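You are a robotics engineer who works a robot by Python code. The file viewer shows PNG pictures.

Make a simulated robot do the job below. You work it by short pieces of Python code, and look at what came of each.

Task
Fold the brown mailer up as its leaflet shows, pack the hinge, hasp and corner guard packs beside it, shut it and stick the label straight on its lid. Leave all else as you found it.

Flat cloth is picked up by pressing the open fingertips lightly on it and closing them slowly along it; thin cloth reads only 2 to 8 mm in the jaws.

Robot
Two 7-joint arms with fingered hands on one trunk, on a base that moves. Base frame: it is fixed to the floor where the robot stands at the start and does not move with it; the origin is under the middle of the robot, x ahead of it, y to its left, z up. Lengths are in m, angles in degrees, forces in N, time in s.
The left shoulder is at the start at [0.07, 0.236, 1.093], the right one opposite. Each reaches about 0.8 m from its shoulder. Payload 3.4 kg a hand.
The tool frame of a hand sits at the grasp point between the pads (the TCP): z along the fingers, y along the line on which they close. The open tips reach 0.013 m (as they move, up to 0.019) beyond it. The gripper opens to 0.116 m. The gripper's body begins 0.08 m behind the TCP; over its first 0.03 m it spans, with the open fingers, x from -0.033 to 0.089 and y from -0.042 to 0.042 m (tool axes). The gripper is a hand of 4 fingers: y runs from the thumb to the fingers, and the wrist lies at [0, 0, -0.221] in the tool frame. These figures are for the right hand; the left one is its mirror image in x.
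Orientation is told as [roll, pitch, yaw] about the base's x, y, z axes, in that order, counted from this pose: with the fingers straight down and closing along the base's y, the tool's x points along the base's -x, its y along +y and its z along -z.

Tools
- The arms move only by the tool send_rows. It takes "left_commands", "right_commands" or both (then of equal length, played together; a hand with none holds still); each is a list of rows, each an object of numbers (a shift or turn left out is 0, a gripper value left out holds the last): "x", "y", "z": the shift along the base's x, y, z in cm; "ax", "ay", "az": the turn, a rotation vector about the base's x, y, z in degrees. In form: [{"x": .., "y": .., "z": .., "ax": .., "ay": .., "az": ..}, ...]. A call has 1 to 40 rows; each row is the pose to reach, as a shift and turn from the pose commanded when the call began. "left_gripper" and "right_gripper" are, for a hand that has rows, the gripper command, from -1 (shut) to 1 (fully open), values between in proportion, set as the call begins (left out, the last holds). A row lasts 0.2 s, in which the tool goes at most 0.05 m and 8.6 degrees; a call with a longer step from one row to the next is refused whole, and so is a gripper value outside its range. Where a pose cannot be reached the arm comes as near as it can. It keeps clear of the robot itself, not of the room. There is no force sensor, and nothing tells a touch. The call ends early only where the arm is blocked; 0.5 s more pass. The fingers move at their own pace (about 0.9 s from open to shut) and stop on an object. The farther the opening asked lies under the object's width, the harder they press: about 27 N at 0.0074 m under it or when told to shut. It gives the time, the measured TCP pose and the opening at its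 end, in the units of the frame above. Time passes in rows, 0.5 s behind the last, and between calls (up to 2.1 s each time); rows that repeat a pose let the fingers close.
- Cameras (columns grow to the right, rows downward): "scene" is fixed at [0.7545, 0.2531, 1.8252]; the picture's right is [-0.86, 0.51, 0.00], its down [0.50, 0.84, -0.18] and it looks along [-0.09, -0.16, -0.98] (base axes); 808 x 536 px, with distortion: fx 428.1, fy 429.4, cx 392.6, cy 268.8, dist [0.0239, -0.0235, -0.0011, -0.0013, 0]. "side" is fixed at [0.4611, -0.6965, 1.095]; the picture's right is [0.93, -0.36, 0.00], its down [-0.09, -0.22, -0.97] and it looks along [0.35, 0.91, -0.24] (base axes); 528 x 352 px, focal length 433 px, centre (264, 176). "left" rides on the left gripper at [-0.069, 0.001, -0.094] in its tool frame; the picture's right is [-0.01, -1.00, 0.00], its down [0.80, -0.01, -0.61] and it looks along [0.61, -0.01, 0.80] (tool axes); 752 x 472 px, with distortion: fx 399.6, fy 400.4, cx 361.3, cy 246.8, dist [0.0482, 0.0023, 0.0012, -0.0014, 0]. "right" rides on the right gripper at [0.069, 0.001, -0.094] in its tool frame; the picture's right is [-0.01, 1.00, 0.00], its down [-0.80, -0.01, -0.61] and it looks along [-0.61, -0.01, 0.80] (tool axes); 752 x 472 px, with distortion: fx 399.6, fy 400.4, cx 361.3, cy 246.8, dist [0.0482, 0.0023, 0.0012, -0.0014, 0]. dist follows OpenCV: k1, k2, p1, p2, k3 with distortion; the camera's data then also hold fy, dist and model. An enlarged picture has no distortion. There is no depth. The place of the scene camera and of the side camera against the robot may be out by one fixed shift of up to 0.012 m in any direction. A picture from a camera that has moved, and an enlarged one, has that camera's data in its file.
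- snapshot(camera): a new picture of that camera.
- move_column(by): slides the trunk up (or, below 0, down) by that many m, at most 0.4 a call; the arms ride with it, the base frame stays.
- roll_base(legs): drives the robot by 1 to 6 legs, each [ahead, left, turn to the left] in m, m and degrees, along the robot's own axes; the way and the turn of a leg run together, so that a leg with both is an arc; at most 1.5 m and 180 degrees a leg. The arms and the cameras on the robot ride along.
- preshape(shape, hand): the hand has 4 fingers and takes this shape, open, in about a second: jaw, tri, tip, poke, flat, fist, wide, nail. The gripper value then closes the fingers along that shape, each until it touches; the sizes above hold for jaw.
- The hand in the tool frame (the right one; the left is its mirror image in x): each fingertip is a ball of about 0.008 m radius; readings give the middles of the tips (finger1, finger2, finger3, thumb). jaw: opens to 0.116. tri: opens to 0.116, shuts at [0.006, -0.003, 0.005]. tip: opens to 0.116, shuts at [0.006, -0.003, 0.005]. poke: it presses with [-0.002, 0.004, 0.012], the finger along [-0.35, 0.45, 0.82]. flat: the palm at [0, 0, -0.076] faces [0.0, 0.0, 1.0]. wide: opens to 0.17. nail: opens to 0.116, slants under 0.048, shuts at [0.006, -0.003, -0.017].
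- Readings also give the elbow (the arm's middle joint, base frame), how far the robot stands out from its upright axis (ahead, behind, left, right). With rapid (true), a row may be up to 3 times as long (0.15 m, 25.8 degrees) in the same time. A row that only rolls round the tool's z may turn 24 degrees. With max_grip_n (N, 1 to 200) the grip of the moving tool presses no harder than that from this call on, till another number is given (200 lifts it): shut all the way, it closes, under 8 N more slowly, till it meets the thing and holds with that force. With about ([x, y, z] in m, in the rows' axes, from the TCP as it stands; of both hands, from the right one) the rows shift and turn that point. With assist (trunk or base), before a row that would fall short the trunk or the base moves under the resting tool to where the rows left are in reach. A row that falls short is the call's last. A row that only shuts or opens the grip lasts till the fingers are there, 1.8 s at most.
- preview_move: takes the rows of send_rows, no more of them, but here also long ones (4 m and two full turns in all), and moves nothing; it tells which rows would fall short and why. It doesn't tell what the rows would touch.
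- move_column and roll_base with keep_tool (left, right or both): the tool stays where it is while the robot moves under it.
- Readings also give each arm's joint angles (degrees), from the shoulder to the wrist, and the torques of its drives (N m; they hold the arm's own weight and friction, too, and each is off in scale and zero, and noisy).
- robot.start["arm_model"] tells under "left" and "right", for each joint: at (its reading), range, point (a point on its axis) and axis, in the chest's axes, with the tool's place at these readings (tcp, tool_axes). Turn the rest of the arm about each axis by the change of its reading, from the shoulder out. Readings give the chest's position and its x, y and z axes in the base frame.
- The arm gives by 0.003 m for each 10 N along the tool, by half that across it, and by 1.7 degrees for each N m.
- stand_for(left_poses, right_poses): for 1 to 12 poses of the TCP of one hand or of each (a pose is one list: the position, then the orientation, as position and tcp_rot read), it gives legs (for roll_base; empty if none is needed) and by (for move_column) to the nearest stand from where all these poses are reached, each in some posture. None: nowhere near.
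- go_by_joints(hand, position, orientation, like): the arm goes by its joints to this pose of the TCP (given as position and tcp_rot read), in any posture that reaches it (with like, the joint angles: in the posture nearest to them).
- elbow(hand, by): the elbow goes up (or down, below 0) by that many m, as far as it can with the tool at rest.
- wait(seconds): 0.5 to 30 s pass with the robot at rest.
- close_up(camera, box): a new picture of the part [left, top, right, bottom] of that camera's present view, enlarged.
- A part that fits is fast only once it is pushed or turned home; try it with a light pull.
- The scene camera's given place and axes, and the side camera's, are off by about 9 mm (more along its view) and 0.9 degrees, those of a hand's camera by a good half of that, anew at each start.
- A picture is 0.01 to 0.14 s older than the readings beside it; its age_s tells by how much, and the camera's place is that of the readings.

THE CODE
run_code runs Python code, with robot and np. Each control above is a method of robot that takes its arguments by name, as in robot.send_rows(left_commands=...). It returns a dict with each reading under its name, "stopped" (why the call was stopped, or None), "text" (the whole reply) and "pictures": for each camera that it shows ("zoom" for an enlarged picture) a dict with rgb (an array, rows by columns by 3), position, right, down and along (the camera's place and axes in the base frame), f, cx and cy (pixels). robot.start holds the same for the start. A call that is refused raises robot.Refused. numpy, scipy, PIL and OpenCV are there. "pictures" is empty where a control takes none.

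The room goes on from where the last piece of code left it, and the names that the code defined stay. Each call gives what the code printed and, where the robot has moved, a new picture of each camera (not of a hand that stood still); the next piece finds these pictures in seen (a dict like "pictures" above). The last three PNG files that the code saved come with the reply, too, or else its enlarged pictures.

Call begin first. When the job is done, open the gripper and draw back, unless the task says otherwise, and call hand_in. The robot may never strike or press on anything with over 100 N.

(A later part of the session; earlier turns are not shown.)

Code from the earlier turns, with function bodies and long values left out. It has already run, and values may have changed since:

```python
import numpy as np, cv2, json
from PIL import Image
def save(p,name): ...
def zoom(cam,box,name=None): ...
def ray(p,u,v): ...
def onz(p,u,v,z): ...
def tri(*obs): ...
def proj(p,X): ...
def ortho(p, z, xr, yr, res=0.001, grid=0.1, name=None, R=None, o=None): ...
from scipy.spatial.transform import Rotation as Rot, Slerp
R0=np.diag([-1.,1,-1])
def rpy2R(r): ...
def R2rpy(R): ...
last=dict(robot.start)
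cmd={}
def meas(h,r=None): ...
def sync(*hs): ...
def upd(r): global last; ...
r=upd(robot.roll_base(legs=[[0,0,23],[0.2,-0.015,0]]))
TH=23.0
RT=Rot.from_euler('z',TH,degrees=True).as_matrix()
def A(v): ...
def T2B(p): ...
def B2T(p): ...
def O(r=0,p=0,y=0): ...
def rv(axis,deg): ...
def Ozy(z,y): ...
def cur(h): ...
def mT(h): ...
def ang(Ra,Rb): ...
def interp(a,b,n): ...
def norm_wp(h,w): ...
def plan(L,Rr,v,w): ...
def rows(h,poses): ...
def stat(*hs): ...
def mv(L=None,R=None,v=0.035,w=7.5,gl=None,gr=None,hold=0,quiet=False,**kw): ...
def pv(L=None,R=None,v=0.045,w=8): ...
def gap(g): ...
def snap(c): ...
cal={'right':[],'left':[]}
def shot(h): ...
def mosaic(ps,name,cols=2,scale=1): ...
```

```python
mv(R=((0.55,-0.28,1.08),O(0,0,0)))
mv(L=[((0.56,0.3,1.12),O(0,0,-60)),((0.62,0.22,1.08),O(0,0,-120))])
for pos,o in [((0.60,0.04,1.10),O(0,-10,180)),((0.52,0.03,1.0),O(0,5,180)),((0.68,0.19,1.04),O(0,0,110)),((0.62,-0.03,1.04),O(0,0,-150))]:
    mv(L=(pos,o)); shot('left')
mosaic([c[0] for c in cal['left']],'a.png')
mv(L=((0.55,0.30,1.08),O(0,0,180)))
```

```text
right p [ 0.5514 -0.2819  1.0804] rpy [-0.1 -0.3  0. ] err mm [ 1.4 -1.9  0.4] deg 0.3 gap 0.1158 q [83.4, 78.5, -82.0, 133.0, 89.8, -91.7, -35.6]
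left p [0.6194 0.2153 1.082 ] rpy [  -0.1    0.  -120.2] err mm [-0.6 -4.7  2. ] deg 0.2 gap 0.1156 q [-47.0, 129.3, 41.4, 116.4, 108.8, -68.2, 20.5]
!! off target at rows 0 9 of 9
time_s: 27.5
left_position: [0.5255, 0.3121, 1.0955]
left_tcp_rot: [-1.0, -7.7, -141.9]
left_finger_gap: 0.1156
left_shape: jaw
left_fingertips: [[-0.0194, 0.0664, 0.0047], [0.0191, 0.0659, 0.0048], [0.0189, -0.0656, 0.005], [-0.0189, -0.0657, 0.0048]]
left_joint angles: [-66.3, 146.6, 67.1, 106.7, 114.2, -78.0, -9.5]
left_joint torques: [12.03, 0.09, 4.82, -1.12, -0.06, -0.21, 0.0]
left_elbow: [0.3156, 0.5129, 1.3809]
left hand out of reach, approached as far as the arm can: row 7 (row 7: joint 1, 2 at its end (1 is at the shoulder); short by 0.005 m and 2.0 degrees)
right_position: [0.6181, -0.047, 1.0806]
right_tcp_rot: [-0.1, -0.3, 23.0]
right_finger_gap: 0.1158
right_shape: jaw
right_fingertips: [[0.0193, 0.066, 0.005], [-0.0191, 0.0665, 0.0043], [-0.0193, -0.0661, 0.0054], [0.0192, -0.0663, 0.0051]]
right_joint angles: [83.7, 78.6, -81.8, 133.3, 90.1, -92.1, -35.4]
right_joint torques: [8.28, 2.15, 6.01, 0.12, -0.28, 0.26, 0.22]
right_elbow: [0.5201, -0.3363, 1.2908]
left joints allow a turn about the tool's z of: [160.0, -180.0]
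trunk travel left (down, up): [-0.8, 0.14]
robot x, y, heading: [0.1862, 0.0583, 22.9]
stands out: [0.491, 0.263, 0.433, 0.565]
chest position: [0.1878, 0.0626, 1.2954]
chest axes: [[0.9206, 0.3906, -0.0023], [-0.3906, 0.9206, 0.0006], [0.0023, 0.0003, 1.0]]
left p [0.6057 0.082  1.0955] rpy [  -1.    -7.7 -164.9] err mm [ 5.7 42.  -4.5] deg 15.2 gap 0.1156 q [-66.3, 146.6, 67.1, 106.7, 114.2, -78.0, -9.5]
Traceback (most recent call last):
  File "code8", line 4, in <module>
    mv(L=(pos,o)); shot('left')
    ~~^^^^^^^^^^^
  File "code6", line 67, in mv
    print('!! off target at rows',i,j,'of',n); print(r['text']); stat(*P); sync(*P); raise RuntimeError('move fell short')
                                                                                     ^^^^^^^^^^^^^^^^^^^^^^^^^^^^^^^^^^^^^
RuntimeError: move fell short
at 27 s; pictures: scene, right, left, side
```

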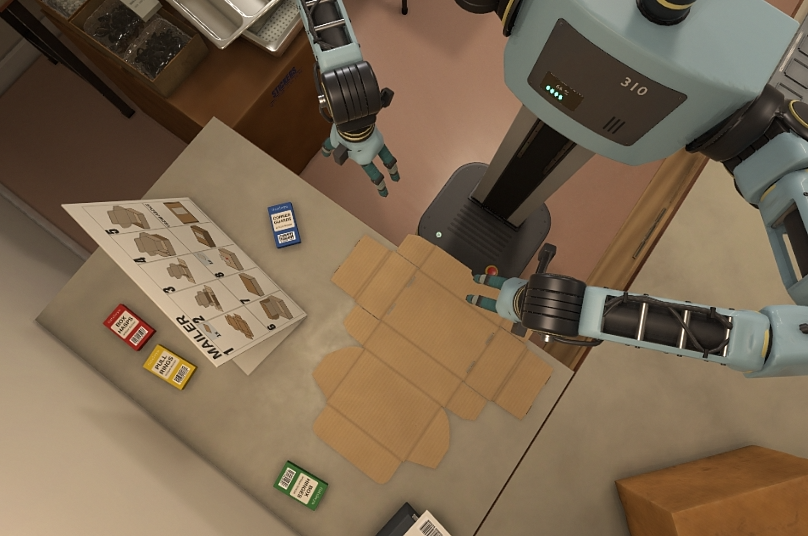

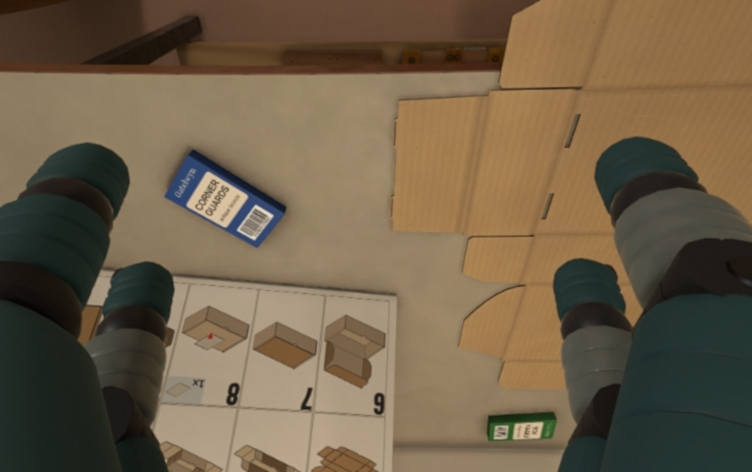

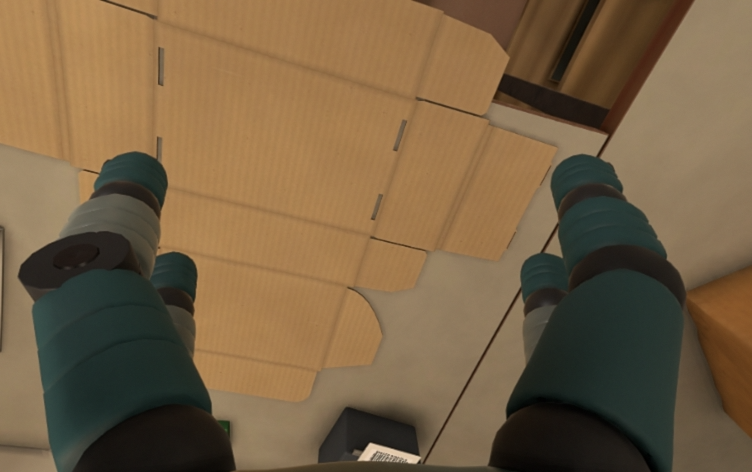

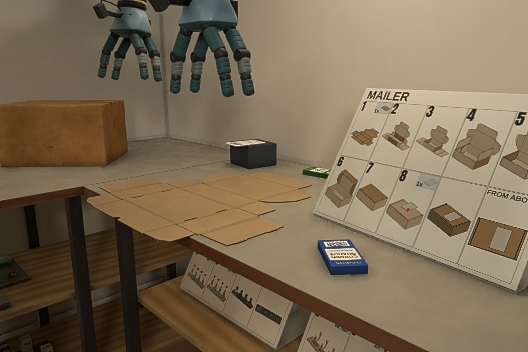

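```python
AM=robot.start['arm_model']
def chest():
    return A(last['chest position']),A(last['chest axes']).T   # columns = axes? checked below
def fk(h,q,ch=None):
    m=AM[h];Rr=np.eye(3);t=np.zeros(3);pts=[];axs=[]
    for i in range(7):
        p=Rr@A(m['point'][i])+t;a=Rr@A(m['axis'][i]);a/=np.linalg.norm(a)
        pts.append(p);axs.append(a)
        Q=Rot.from_rotvec(a*np.radians(q[i]-m['at'][i])).as_matrix()
        t=Q@(t-p)+p;Rr=Q@Rr
    tcp=Rr@A(m['tcp'])+t;Rt=Rr@A(m['tool_axes']).T
    c,C=ch or chest()
    C=RT.T@C;c=RT.T@c
    return C@tcp+c,C@Rt,np.array([C@p+c for p in pts]),np.array([C@a for a in axs])
for h in ('left','right'):
    f=fk(h,last[h+'_joint angles']);print(h,f[0],R2rpy(f[1]),mT(h)[0],R2rpy(mT(h)[1]))
f=fk('left',[83.4, 78.5, -82.0, 133.0, 89.8, -91.7, -35.6]);print(f[0],R2rpy(f[1]),f[2])
mv(L=((0.58,0.25,1.12),O(0,0,-165)))
r=upd(robot.go_by_joints(hand='left',position=list(T2B((0.57,0.25,1.12))),orientation=list(R2rpy(RT@O(0,0,180))),like=[83,70,-82,125,90,-92,-35]));sync('left');stat('left')
```

```text
left [0.6022 0.0803 1.0982] [  -1.0137   -7.5469 -164.9945] [0.6057 0.082  1.0955] [  -1.    -7.7 -164.9]
right [ 0.5471 -0.2852  1.0811] [ 0.092  -0.4552 -0.0111] [ 0.5506 -0.2848  1.0806] [-0.1 -0.3  0. ]
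[0.5484 0.2509 1.0801] [ -0.0346   0.4433 179.989 ] [[0.2646 0.1516 1.2958]
 [0.2646 0.2185 1.296 ]
 [0.2808 0.299  1.2944]
 [0.3469 0.481  1.2913]
 [0.4267 0.4186 1.2946]
 [0.5467 0.2509 1.3015]
 [0.5471 0.2509 1.2465]]
left p [0.5762 0.2518 1.1199] rpy [   0.2    0.1 -165. ] err mm [-3.8  1.8 -0.1] deg 0.2 gap 0.1156 q [-40.8, 112.4, 45.8, 125.7, 105.3, -82.3, -24.8]
left p [0.5692 0.2505 1.1215] rpy [   0.     0.1 -179.8] err mm [0. 0. 0.] deg 0.0 gap 0.1156 q [76.5, 73.5, -68.0, 127.9, 92.4, -99.4, -35.9]
at 33 s; pictures: scene, left, side
```

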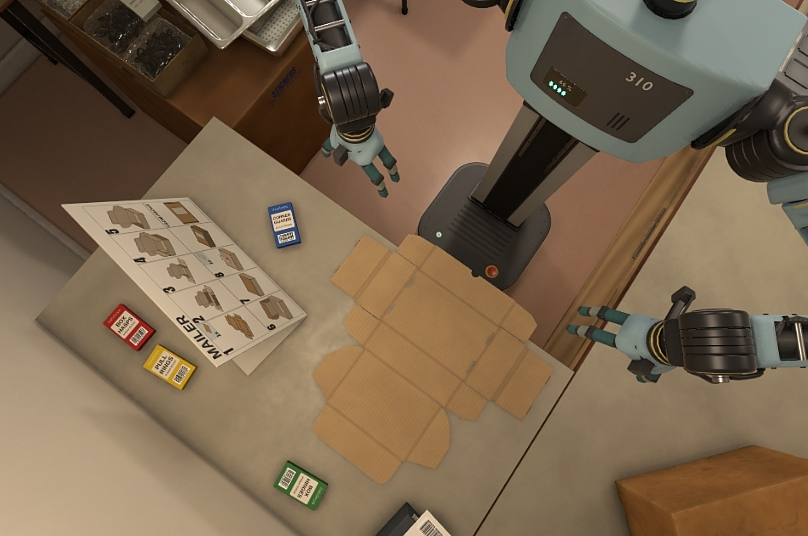

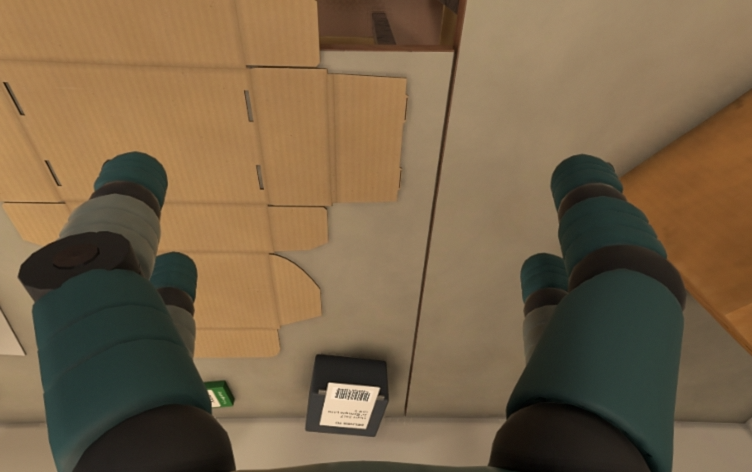

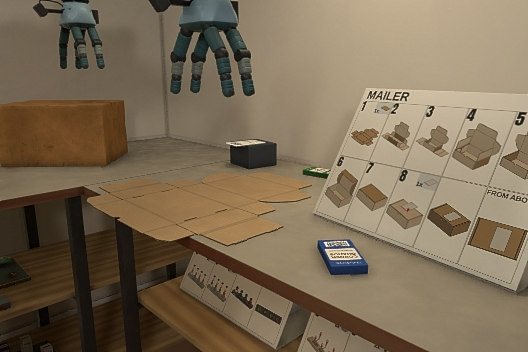

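```python
for pos,o in [((0.60,0.04,1.10),O(0,-10,180)),((0.52,0.03,1.0),O(0,5,180)),((0.68,0.19,1.04),O(0,0,110)),((0.62,-0.03,1.04),O(0,0,-150))]:
    mv(L=(pos,o)); shot('left')
mosaic([c[0] for c in cal['left']],'a.png')
mv(L=((0.55,0.30,1.08),O(0,0,180)))
```

```text
left p [0.6008 0.0385 1.0974] rpy [ -0.1  -9.9 179.9] err mm [ 0.8 -1.5 -2.6] deg 0.2 gap 0.1156 q [82.1, 26.8, -78.9, 100.7, 94.0, -101.4, -15.6]
left p [0.5222 0.0296 1.0003] rpy [  0.1   4.9 179.8] err mm [ 2.2 -0.4  0.3] deg 0.3 gap 0.1156 q [72.7, 30.4, -91.7, 125.9, 66.7, -90.7, 5.5]
left p [0.6821 0.1906 1.0388] rpy [  0.2  -0.2 109.7] err mm [ 2.1  0.6 -1.2] deg 0.4 gap 0.1156 q [84.4, 48.6, -90.4, 99.3, 85.6, -86.2, -109.4]
left p [ 0.6214 -0.03    1.0383] rpy [  -0.1    0.  -149.9] err mm [ 1.4  0.  -1.7] deg 0.1 gap 0.1156 q [80.5, 14.9, -87.6, 94.0, 80.8, -90.5, 18.9]
left p [0.5519 0.2993 1.0787] rpy [ -0.2  -0.1 179.9] err mm [ 1.9 -0.7 -1.3] deg 0.2 gap 0.1156 q [79.4, 85.5, -80.4, 130.1, 88.6, -89.9, -45.5]
at 48 s; pictures: scene, left, side, a.png
```

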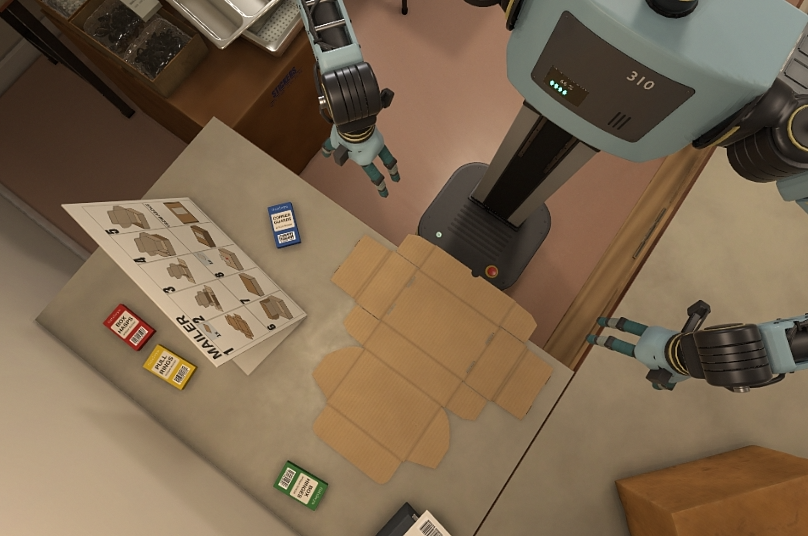

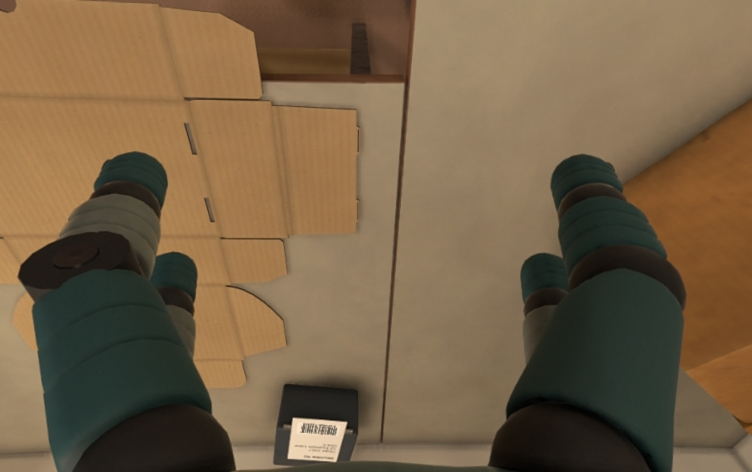

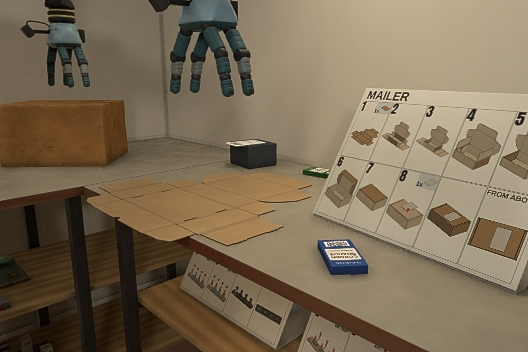

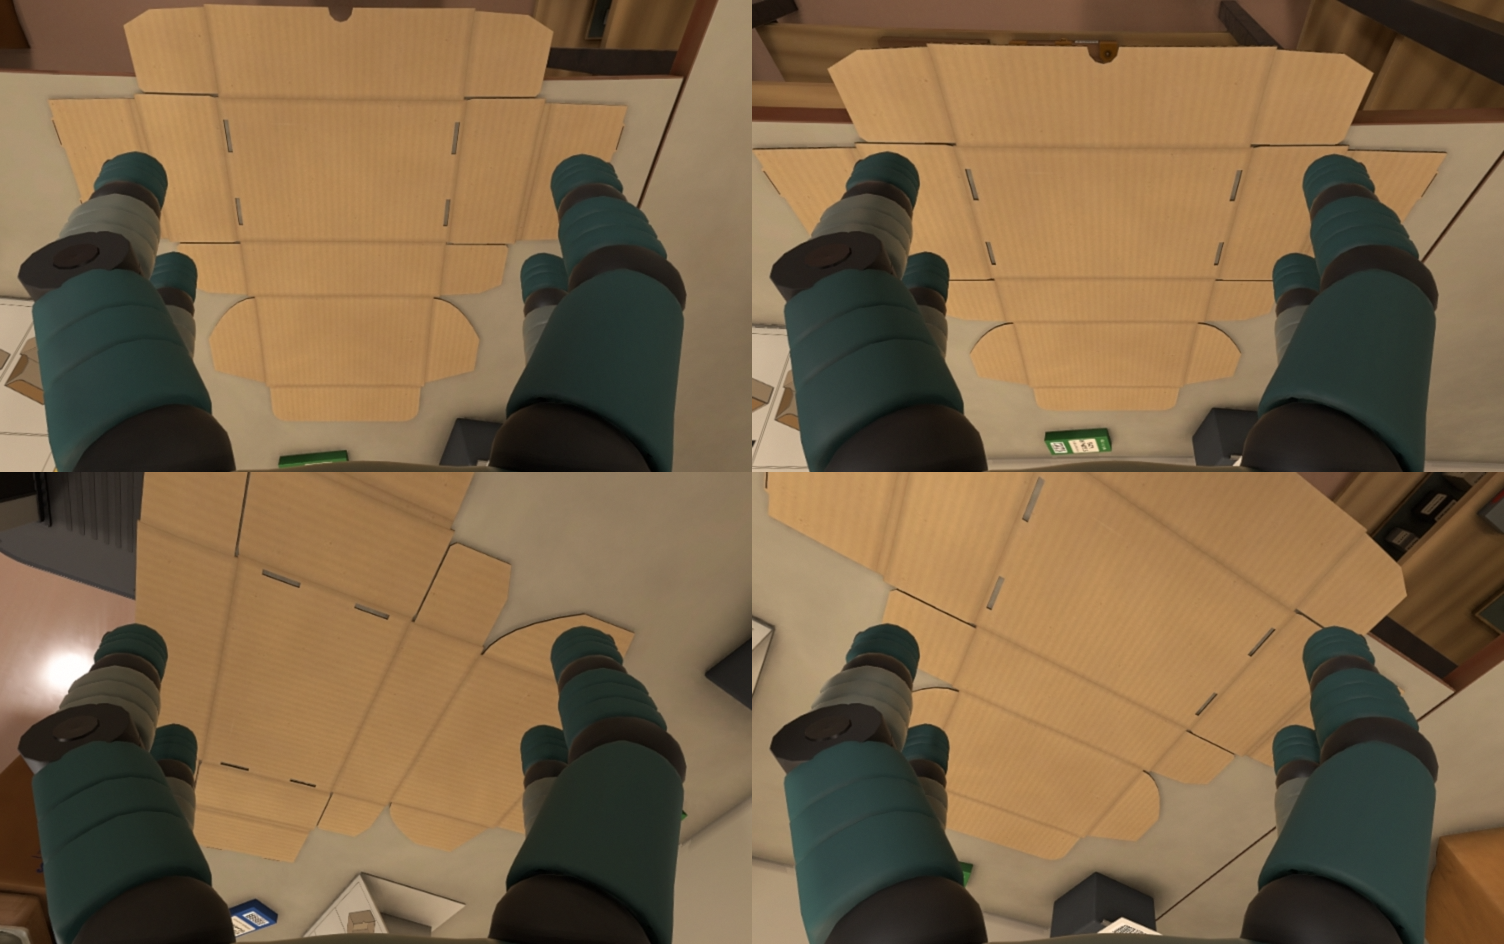

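```python
def orthoT(p,z,ur,vr,res=0.001,grid=0.05,name=None): return ortho(p,z,ur,vr,res,grid,name,R=RT,o=np.zeros(3))
zs=zoom('scene',[290,215,580,500]); zs0=zs
zd0=zoom('side',[70,130,330,260])
ims=[orthoT(p,0.80,(0.5,1.1),(-0.32,0.36),0.001) for p in (cal['right'][0][0],cal['left'][0][0],zs0,zd0)]
mosaic(ims,'a.png'); save(zd0,'b.png')
```

```text
at 48 s; pictures: a.png, b.png
```

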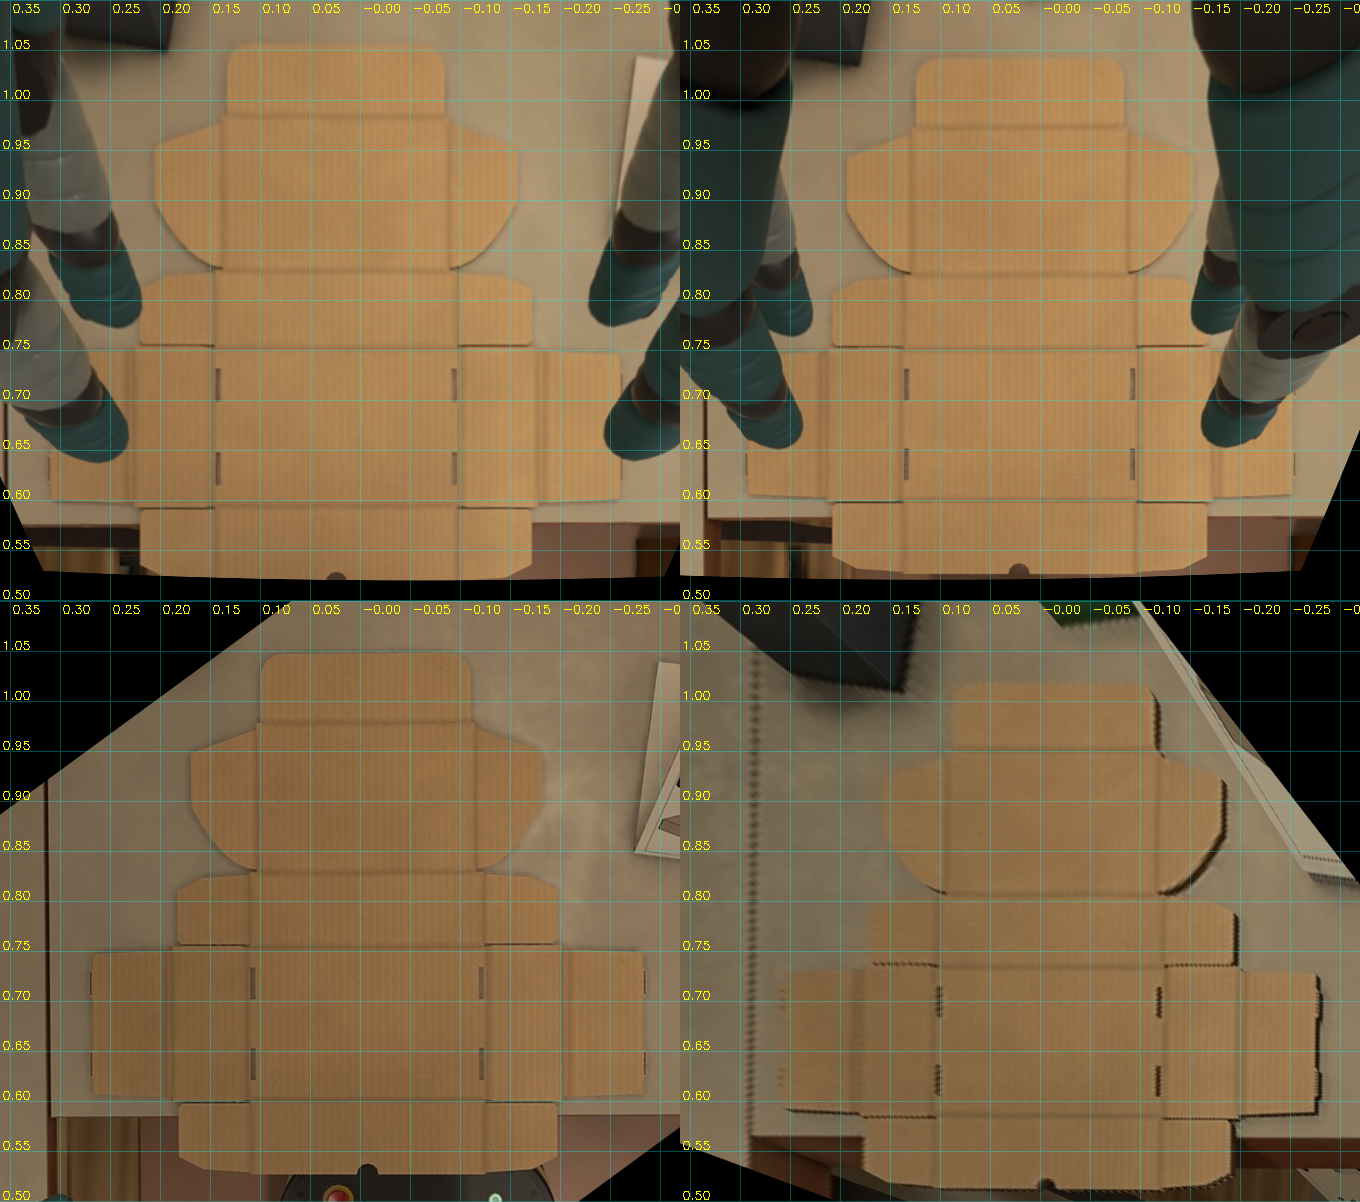

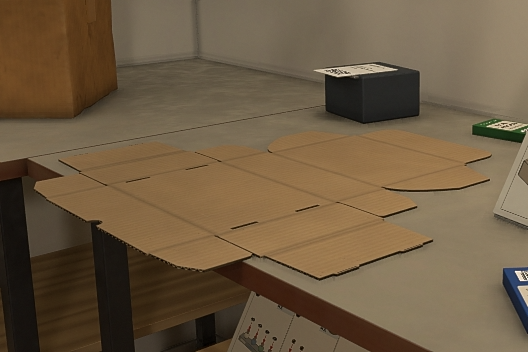

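```python
from scipy.optimize import least_squares
CAL={k:np.zeros(6) for k in ('left','right','scene','side')}
def fix(p,cam,c=None):
    c=CAL[cam] if c is None else c
    M=np.stack([p['right'],p['down'],p['along']],1).astype(float)
    U,_,Vt=np.linalg.svd(M);M=U@Vt
    M2=M@Rot.from_rotvec(c[3:]).as_matrix()
    q=dict(p);q['position']=A(p['position'])+M@c[:3];q['right'],q['down'],q['along']=M2.T
    return q
views=[('scene',zs0),('side',zd0)]+[('right',c[0]) for c in cal['right']]+[('left',c[0]) for c in cal['left']]
lm=[(253,383),(481,383),(253,464),(481,464),(248,345),(486,345),(248,502),(486,502),(256,270),(477,270),(191,152),(543,155),(257,123),(477,123),(265,58),(466,58),(92,353),(92,494),(644,353),(644,496),(367,562),(179,557),(557,557),(178,290),(557,290),(176,347),(559,347),(176,502),(559,502)]
lmpx=np.array([proj(zs0,T2B((1.1-r*0.001,0.36-c*0.001,0.8)))[0] for c,r in lm])
def feat(im):
    f=im.astype(np.float32);s=f.sum(2)+1
    return np.dstack([(f[...,0]-f[...,2])/s*4,np.log(s)*0.5]).astype(np.float32)
def match(z0,search,init=None):
    ur,vr,res=(0.45,1.15),(-0.36,0.40),0.0005
    ref=fix(zs0,'scene');Iref=feat(orthoT(ref,z0,ur,vr,res,0))
    obs=[]
    for vi,(cam,p) in enumerate(views):
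        if vi==0:
            obs+=[(0,i,*lmpx[i]) for i in range(len(lm))];continue
        q=fix(p,cam);raw=orthoT(q,z0,ur,vr,res,0);I=feat(raw)
        for i in range(len(lm)):
            X=B2T(onz(ref,*lmpx[i],z0));r0=(ur[1]-X[0])/res;c0=(vr[1]-X[1])/res;ri,ci=int(round(r0)),int(round(c0));h=44
            t=Iref[ri-h:ri+h+1,ci-h:ci+h+1]
            dr,dc=(0,0) if init is None else (int(-init[cam][0]/res),int(-init[cam][1]/res))
            s=int(search/res);sl=(slice(ri+dr-h-s,ri+dr+h+s+1),slice(ci+dc-h-s,ci+dc+h+s+1));w=I[sl]
            if w.shape[:2]!=(2*(h+s)+1,)*2: continue
            m=cv2.matchTemplate(w,t,cv2.TM_CCOEFF_NORMED);_,mx,_,loc=cv2.minMaxLoc(m)
            if mx<(0.6 if cam=='side' else 0.72) or min(loc)==0 or max(loc)==2*s: continue
            rr=r0+dr+loc[1]-s;cc=c0+dc+loc[0]-s
            pt=raw[int(rr)-h:int(rr)+h,int(cc)-h:int(cc)+h].astype(int)
            if (pt[...,1]>pt[...,0]+3).mean()>0.02 or (pt.sum(2)==0).any(): continue
            px=proj(q,T2B((ur[1]-rr*res,vr[1]-cc*res,z0)))[0];obs.append((vi,i,*px))
    return obs
def bundle(obs,z0):
    n=len(lm);X0=np.array([onz(fix(zs0,'scene'),*lmpx[i],z0) for i in range(n)])
    cams=['left','right','scene','side'];ob=np.array(obs)
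    def f(x,parts=False):
        X=x[24:24+3*n].reshape(n,3);out=[];per=[]
        for vi,(cam,p) in enumerate(views):
            o=ob[ob[:,0]==vi]
            if len(o)==0: per.append(None);continue
            k=cams.index(cam);q=fix(p,cam,x[6*k:6*k+6]);Xi=X[o[:,1].astype(int)]
            d=np.linalg.norm(Xi-q['position'],axis=1)[:,None]
            e=(proj(q,Xi)-o[:,2:])*d/p['f']/0.0007;out.append(e.ravel());per.append((cam,len(o),round(float(np.sqrt((e**2).mean())*0.7),2)))
        for k in range(4): out.append(x[6*k:6*k+6]/A([0.008,0.008,0.015,0.012,0.012,0.012]))
        out.append((X[:,2]-x[-1])/0.001)
        return per if parts else np.concatenate(out)
    s=least_squares(f,np.concatenate([CAL[c] for c in cams]+[X0.ravel(),[z0]]),loss='soft_l1',x_scale=0.01)
    for k,c in enumerate(cams): CAL[c]=s.x[6*k:6*k+6];print(c,CAL[c][:3]*1000,np.degrees(CAL[c][3:]))
    print(f(s.x,True),s.x[-1]);return s.x[24:24+3*n].reshape(n,3),s.x[-1]
obs=match(0.8,0.02,{'right':(0,0.03),'left':(0,0.03),'side':(-0.02,0)});X,z0=bundle(obs,0.8)
for it in range(2):
    obs=match(z0,0.006);X,z0=bundle(obs,z0)
print(np.array([B2T(x) for x in X]))
```

```text
left [ 0.4593 -2.5552 -3.9936] [0.0934 0.2282 0.0692]
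right [ 0.4477 -3.907  16.6424] [ 0.0985 -0.2168 -0.0306]
scene [11.6514  9.7757  8.4165] [-0.194   0.9004  0.0972]
side [-1.8649 -6.2889 19.4884] [ 0.1036 -0.4679 -0.1672]
[('scene', 29, 0.5), ('side', 19, 0.86), ('right', 23, 0.78), ('right', 16, 1.46), ('right', 17, 1.64), ('right', 12, 0.82), ('left', 22, 0.97), ('left', 15, 0.92), ('left', 12, 0.33), ('left', 13, 0.46)] 0.7985241954268616
left [ 0.7247 -2.2322 -4.4279] [0.1023 0.189  0.1338]
right [ 0.8041 -3.5138 16.0927] [ 0.117  -0.2609  0.0315]
scene [11.3282 10.3699  7.3485] [-0.1444  0.9301  0.1705]
side [-1.3226 -7.0446 18.0045] [ 0.0856 -0.4922 -0.1559]
[('scene', 29, 0.42), ('side', 17, 0.62), ('right', 24, 0.87), ('right', 15, 0.55), ('right', 17, 0.41), ('right', 12, 0.88), ('left', 22, 1.04), ('left', 15, 0.95), ('left', 13, 0.34), ('left', 14, 0.55)] 0.7988717342351316
left [ 0.7467 -2.4635 -4.5268] [0.0891 0.1896 0.1144]
right [ 0.838  -3.8198 16.068 ] [ 0.0962 -0.262  -0.0056]
scene [13.3939  9.8264  6.714 ] [-0.1699  0.8112  0.1738]
side [-0.4647 -5.8131 19.3544] [ 0.1375 -0.5337 -0.1488]
[('scene', 29, 0.38), ('side', 17, 0.98), ('right', 22, 0.36), ('right', 15, 0.67), ('right', 17, 0.39), ('right', 12, 0.89), ('left', 22, 0.93), ('left', 15, 1.05), ('left', 12, 0.38), ('left', 14, 0.61)] 0.7986518754850787
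[[ 0.7118  0.1351  0.7983]
 [ 0.7105 -0.0915  0.7988]
 [ 0.631   0.1355  0.7988]
 [ 0.63   -0.091   0.7991]
 [ 0.7495  0.1401  0.7986]
 [ 0.7483 -0.0964  0.7985]
 [ 0.5931  0.1406  0.7991]
 [ 0.5924 -0.0956  0.7991]
 [ 0.8239  0.1327  0.7988]
 [ 0.8227 -0.0888  0.7982]
 [ 0.9416  0.1954  0.7991]
 [ 0.9369 -0.1545  0.7981]
 [ 0.9697  0.1295  0.7988]
 [ 0.9686 -0.0893  0.798 ]
 [ 1.0344  0.1209  0.799 ]
 [ 1.0334 -0.0787  0.7986]
 [ 0.7422  0.2959  0.7987]
 [ 0.6003  0.2977  0.7978]
 [ 0.7398 -0.2528  0.7988]
 [ 0.5965 -0.252   0.7982]
 [ 0.5328  0.0228  0.7992]
 [ 0.5391  0.2099  0.7993]
 [ 0.5373 -0.1661  0.7987]
 [ 0.8046  0.2092  0.7988]
 [ 0.8026 -0.1673  0.7984]
 [ 0.7477  0.2119  0.7984]
 [ 0.746  -0.169   0.7987]
 [ 0.5926  0.2137  0.7984]
 [ 0.592  -0.1685  0.7987]]
at 48 s; pictures: none, as the robot has not moved
```

```python
_zoom=zoom
def Z(cam,box,name=None):
    p=fix(robot.close_up(camera=cam,box=[int(b) for b in box])['pictures']['zoom'],cam) if False else None
    raw=robot.close_up(camera=cam,box=[int(b) for b in box])['pictures']['zoom']
    p=fix(raw,cam)
    if name: save(p,name)
    return p
def SN(cam): return fix(snap(cam),cam)
def pT(p,X): return proj(p,np.atleast_2d(A(X))@RT.T)
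def zT(p,u,v,z): return B2T(onz(p,u,v,z))
def triT(*obs):
    X,e=tri(*obs);return B2T(X),e
def ZT(cam,X,half,name=None):
    p=SN(cam);c=pT(p,X)[0];H,W=p['rgb'].shape[:2];hh=half*H/W
    b=[max(0,c[0]-half),max(0,c[1]-hh),min(W,c[0]+half),min(H,c[1]+hh)]
    return Z(cam,b,name)
sc=SN('scene')
orthoT(sc,0.7955,(0.3,1.4),(-0.9,0.7),0.0013,0.1,'a.png')
p=ZT('scene',(0.67,0.16,0.8),110)
i1=orthoT(p,0.7987,(0.51,0.85),(0.0,0.32),0.0004,0.02,'b.png')
p=ZT('scene',(0.92,0.07,0.8),110)
i2=orthoT(p,0.7987,(0.78,1.06),(-0.1,0.24),0.0004,0.02,'c.png')
```

```text
at 48 s; pictures: a.png, b.png, c.png
```

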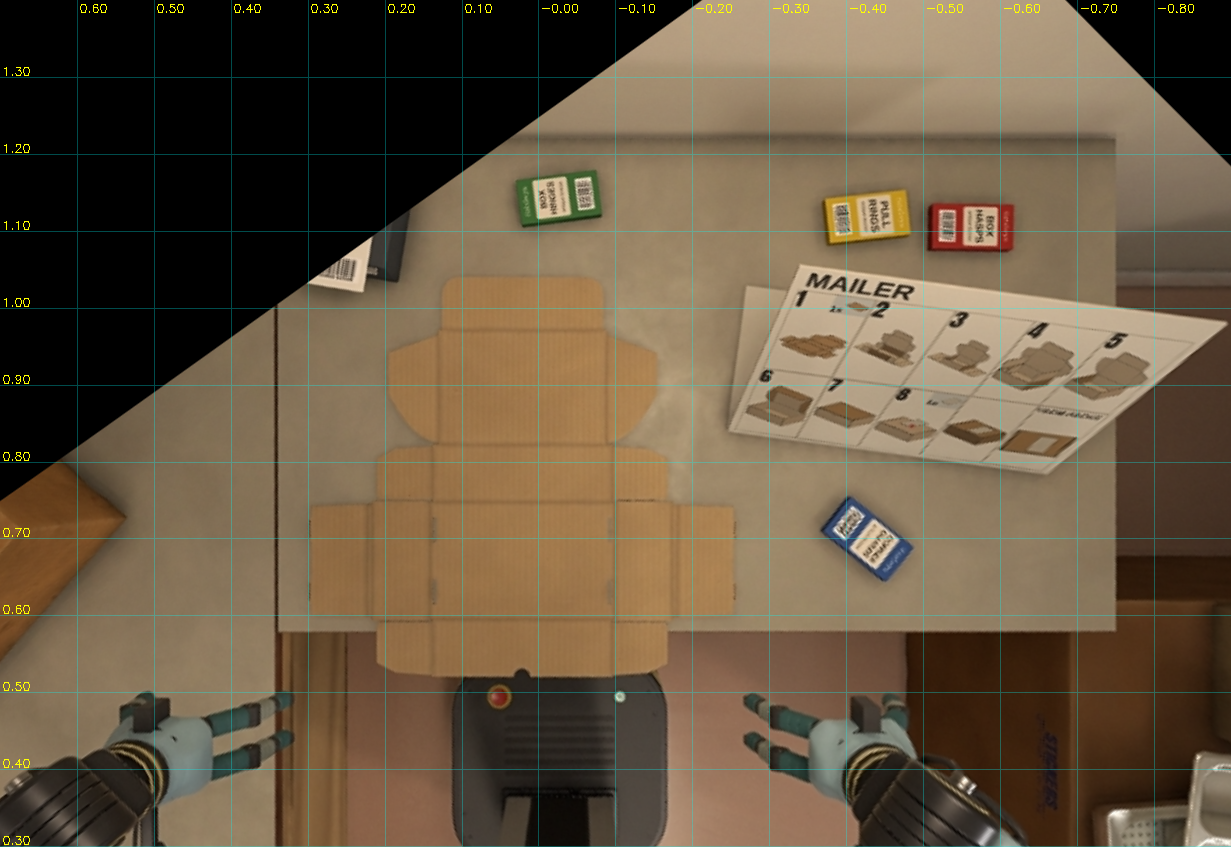

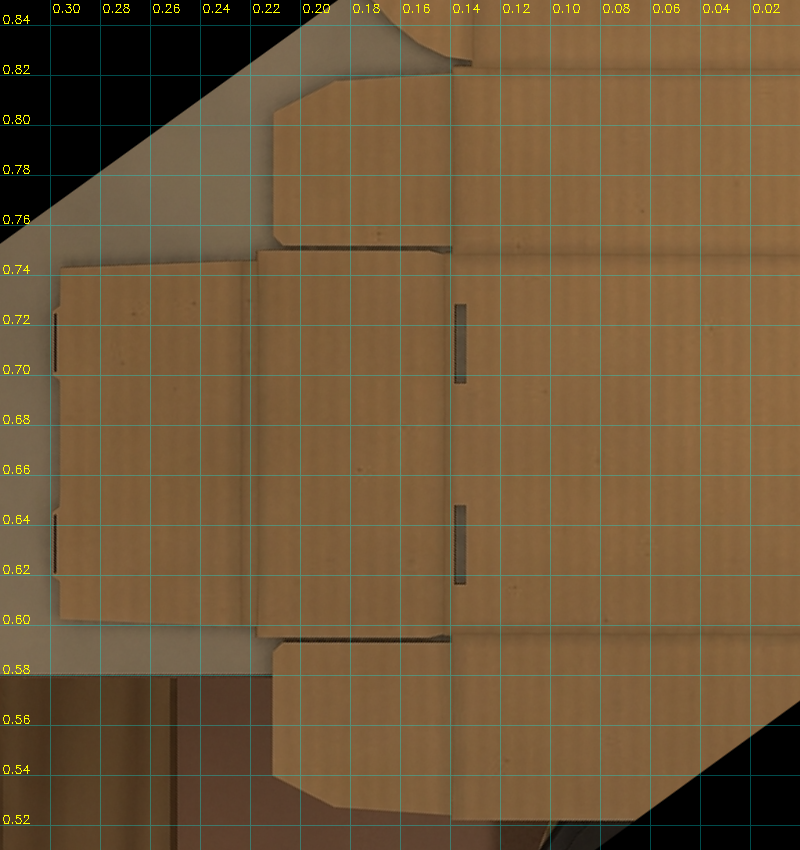

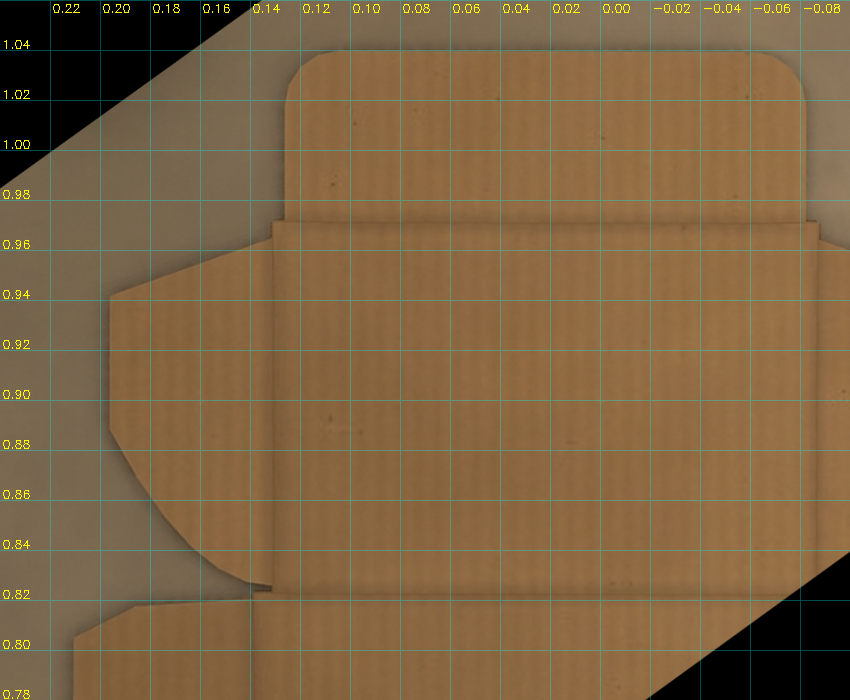

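```python
a=ZT('side',(0.67,-0.25,0.8),44);b=ZT('side',(0.93,-0.13,0.8),44);c=ZT('side',(1.07,0.27,0.86),44);d=Z('side',[420,175,528,270])
mosaic([a,b,c,d],'a.png')
# leaflet plane
pl=Z('scene',[40,170,340,400])
P1=zT(sc,307,315,0.7955);P2=zT(sc,187,198,0.7955);P3,e=triT((sc,217,366),(SN('side'),365,88));print(P1,P2,P3,e)
ex=(P2-P1)/np.linalg.norm(P2-P1);ez=P3-P1;ez-=ex*(ez@ex);Hh=np.linalg.norm(ez);ez/=Hh
Rl=RT@np.stack([ez,-ex,np.cross(ez,-ex)],1)
p=Z('scene',[130,185,250,270])
i1=ortho(p,0,(0,0.14),(-0.43,-0.15),0.0003,0,'b.png',R=Rl,o=T2B(P1))
i2=ortho(Z('side',[380,160,528,295]),0,(0,0.14),(-0.43,-0.15),0.0003,0,None,R=Rl,o=T2B(P1))
mosaic([i1,i2],'b.png',cols=1)
```

```text
[ 0.8409 -0.2444  0.7955] [ 0.7872 -0.6598  0.7955] [ 0.9846 -0.2609  1.0599] [0.0029, 0.0029]
at 48 s; pictures: a.png, b.png
```

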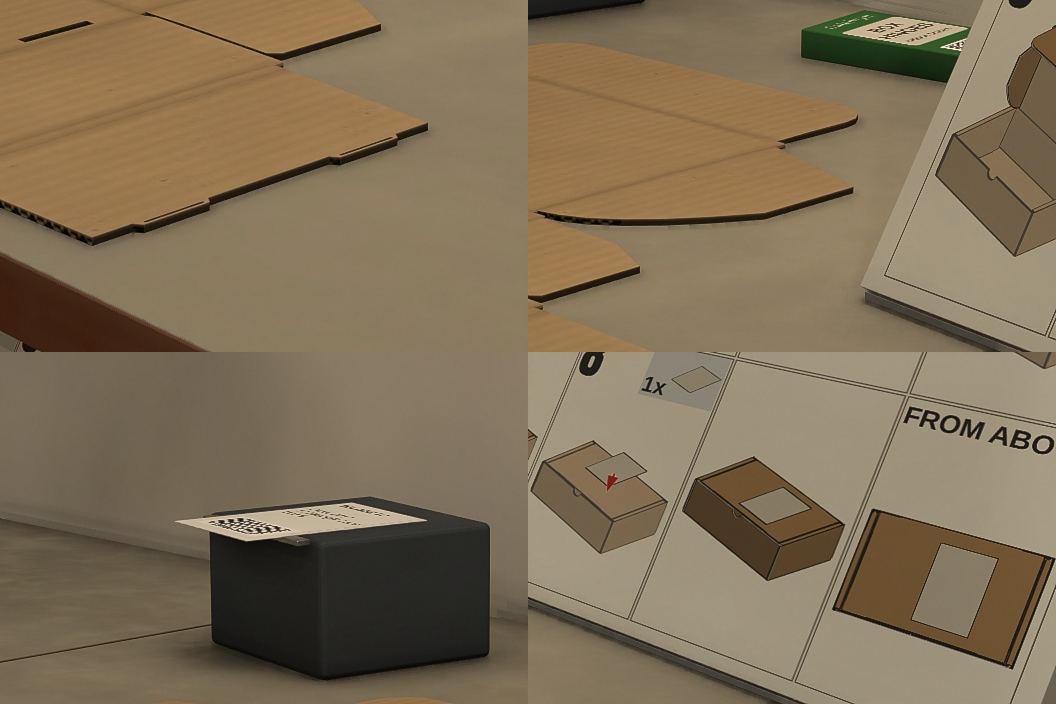

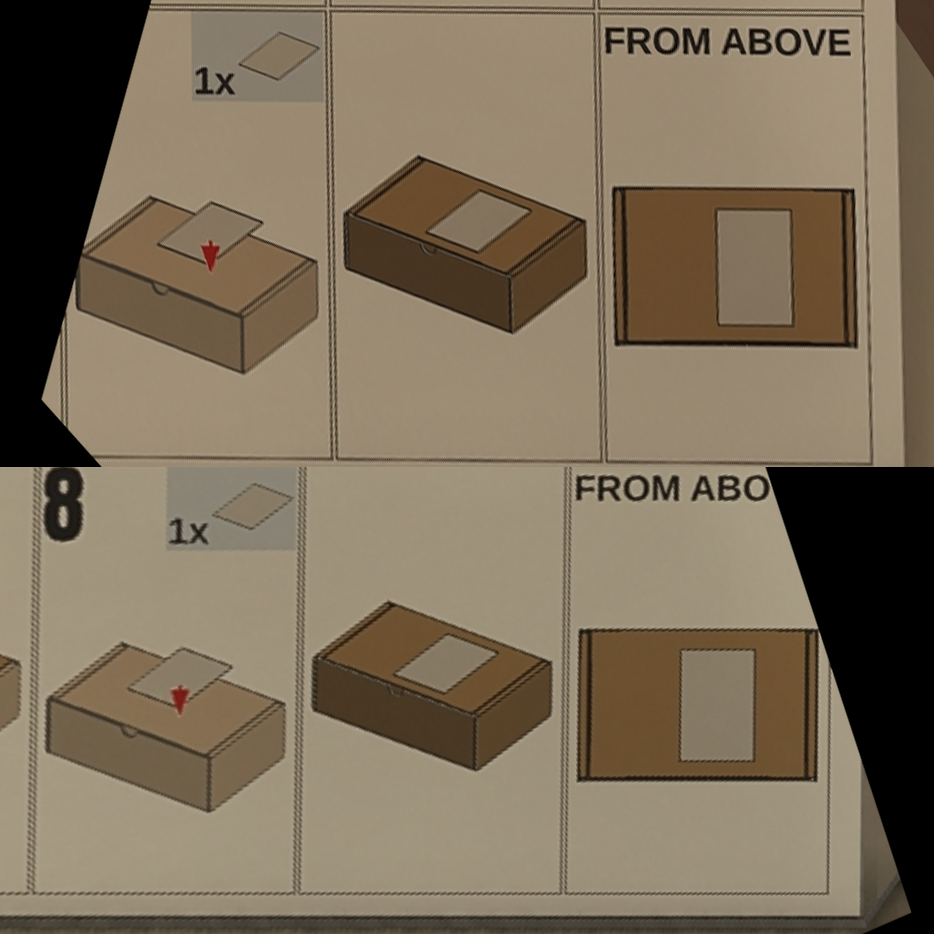

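```python
mv(R=((0.55,-0.30,0.98),O(0,0,45)))
ims=[]
def handshot():
    return ZT('side',mT('right')[0]+A([0,0,0.06]),110)
for sh,g in [('jaw',1),('jaw',-1),('tip',-1),('nail',-1),('poke',None),('flat',None),('fist',None),('tri',-1),('wide',1)]:
    upd(robot.preshape(shape=sh,hand='right'))
    if g is not None: mv(gr=g,hold=3,quiet=True)
    print(sh,g,last['right_finger_gap'],last['right_fingertips'])
    im=handshot()['rgb'].copy();cv2.putText(im,sh+str(g),(5,25),0,0.8,(255,255,0),2);ims.append(im)
mosaic(ims,'a.png',cols=3)
upd(robot.preshape(shape='jaw',hand='right'));
```

```text
right p [ 0.5482 -0.3028  0.98  ] rpy [-0.2  0.1 45. ] err mm [-1.8 -2.8  0. ] deg 0.2 gap 0.1158 q [67.9, 78.8, -88.2, 128.2, 73.9, -77.3, -83.9]
jaw 1 0.1158 [[0.0193, 0.066, 0.005], [-0.0191, 0.0665, 0.0043], [-0.0193, -0.0661, 0.0054], [0.0192, -0.0663, 0.0051]]
jaw -1 0.0 [[0.0185, 0.0067, 0.0057], [-0.0187, 0.0053, 0.0037], [-0.019, -0.0034, 0.0041], [0.0194, -0.0021, 0.003]]
tip -1 0.0004 [[0.0194, 0.0055, 0.0045], [-0.0181, 0.0044, 0.0046], [-0.0191, -0.0047, 0.0035], [0.019, -0.0034, 0.0035]]
nail -1 0.0001 [[0.019, 0.0062, -0.0184], [-0.0189, 0.0059, -0.0181], [-0.019, -0.0024, -0.0182], [0.0192, -0.0032, -0.0192]]
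poke None 0.0001 [[0.0189, 0.0142, -0.0162], [-0.0187, 0.0105, -0.0195], [-0.0182, -0.0106, -0.0166], [0.003, 0.0041, 0.0059]]
flat None 0.0001 [[0.0198, 0.0179, 0.0142], [-0.0188, 0.0103, 0.0135], [-0.018, -0.0126, 0.0132], [0.0098, 0.0164, 0.0032]]
fist None 0.0001 [[0.0191, -0.014, 0.0002], [-0.0195, 0.0021, 0.0099], [-0.0189, -0.0063, 0.0106], [0.0077, -0.001, 0.0057]]
tri -1 0.0 [[0.0187, 0.0052, 0.0034], [-0.0185, 0.0043, 0.0038], [-0.0184, -0.0036, 0.004], [0.0177, -0.0033, 0.004]]
wide 1 0.1697 [[0.0192, 0.0944, -0.0132], [-0.0196, 0.095, -0.0124], [-0.0193, -0.0948, -0.0145], [0.0177, -0.0945, -0.0139]]
at 83 s; pictures: scene, right, side, a.png
```

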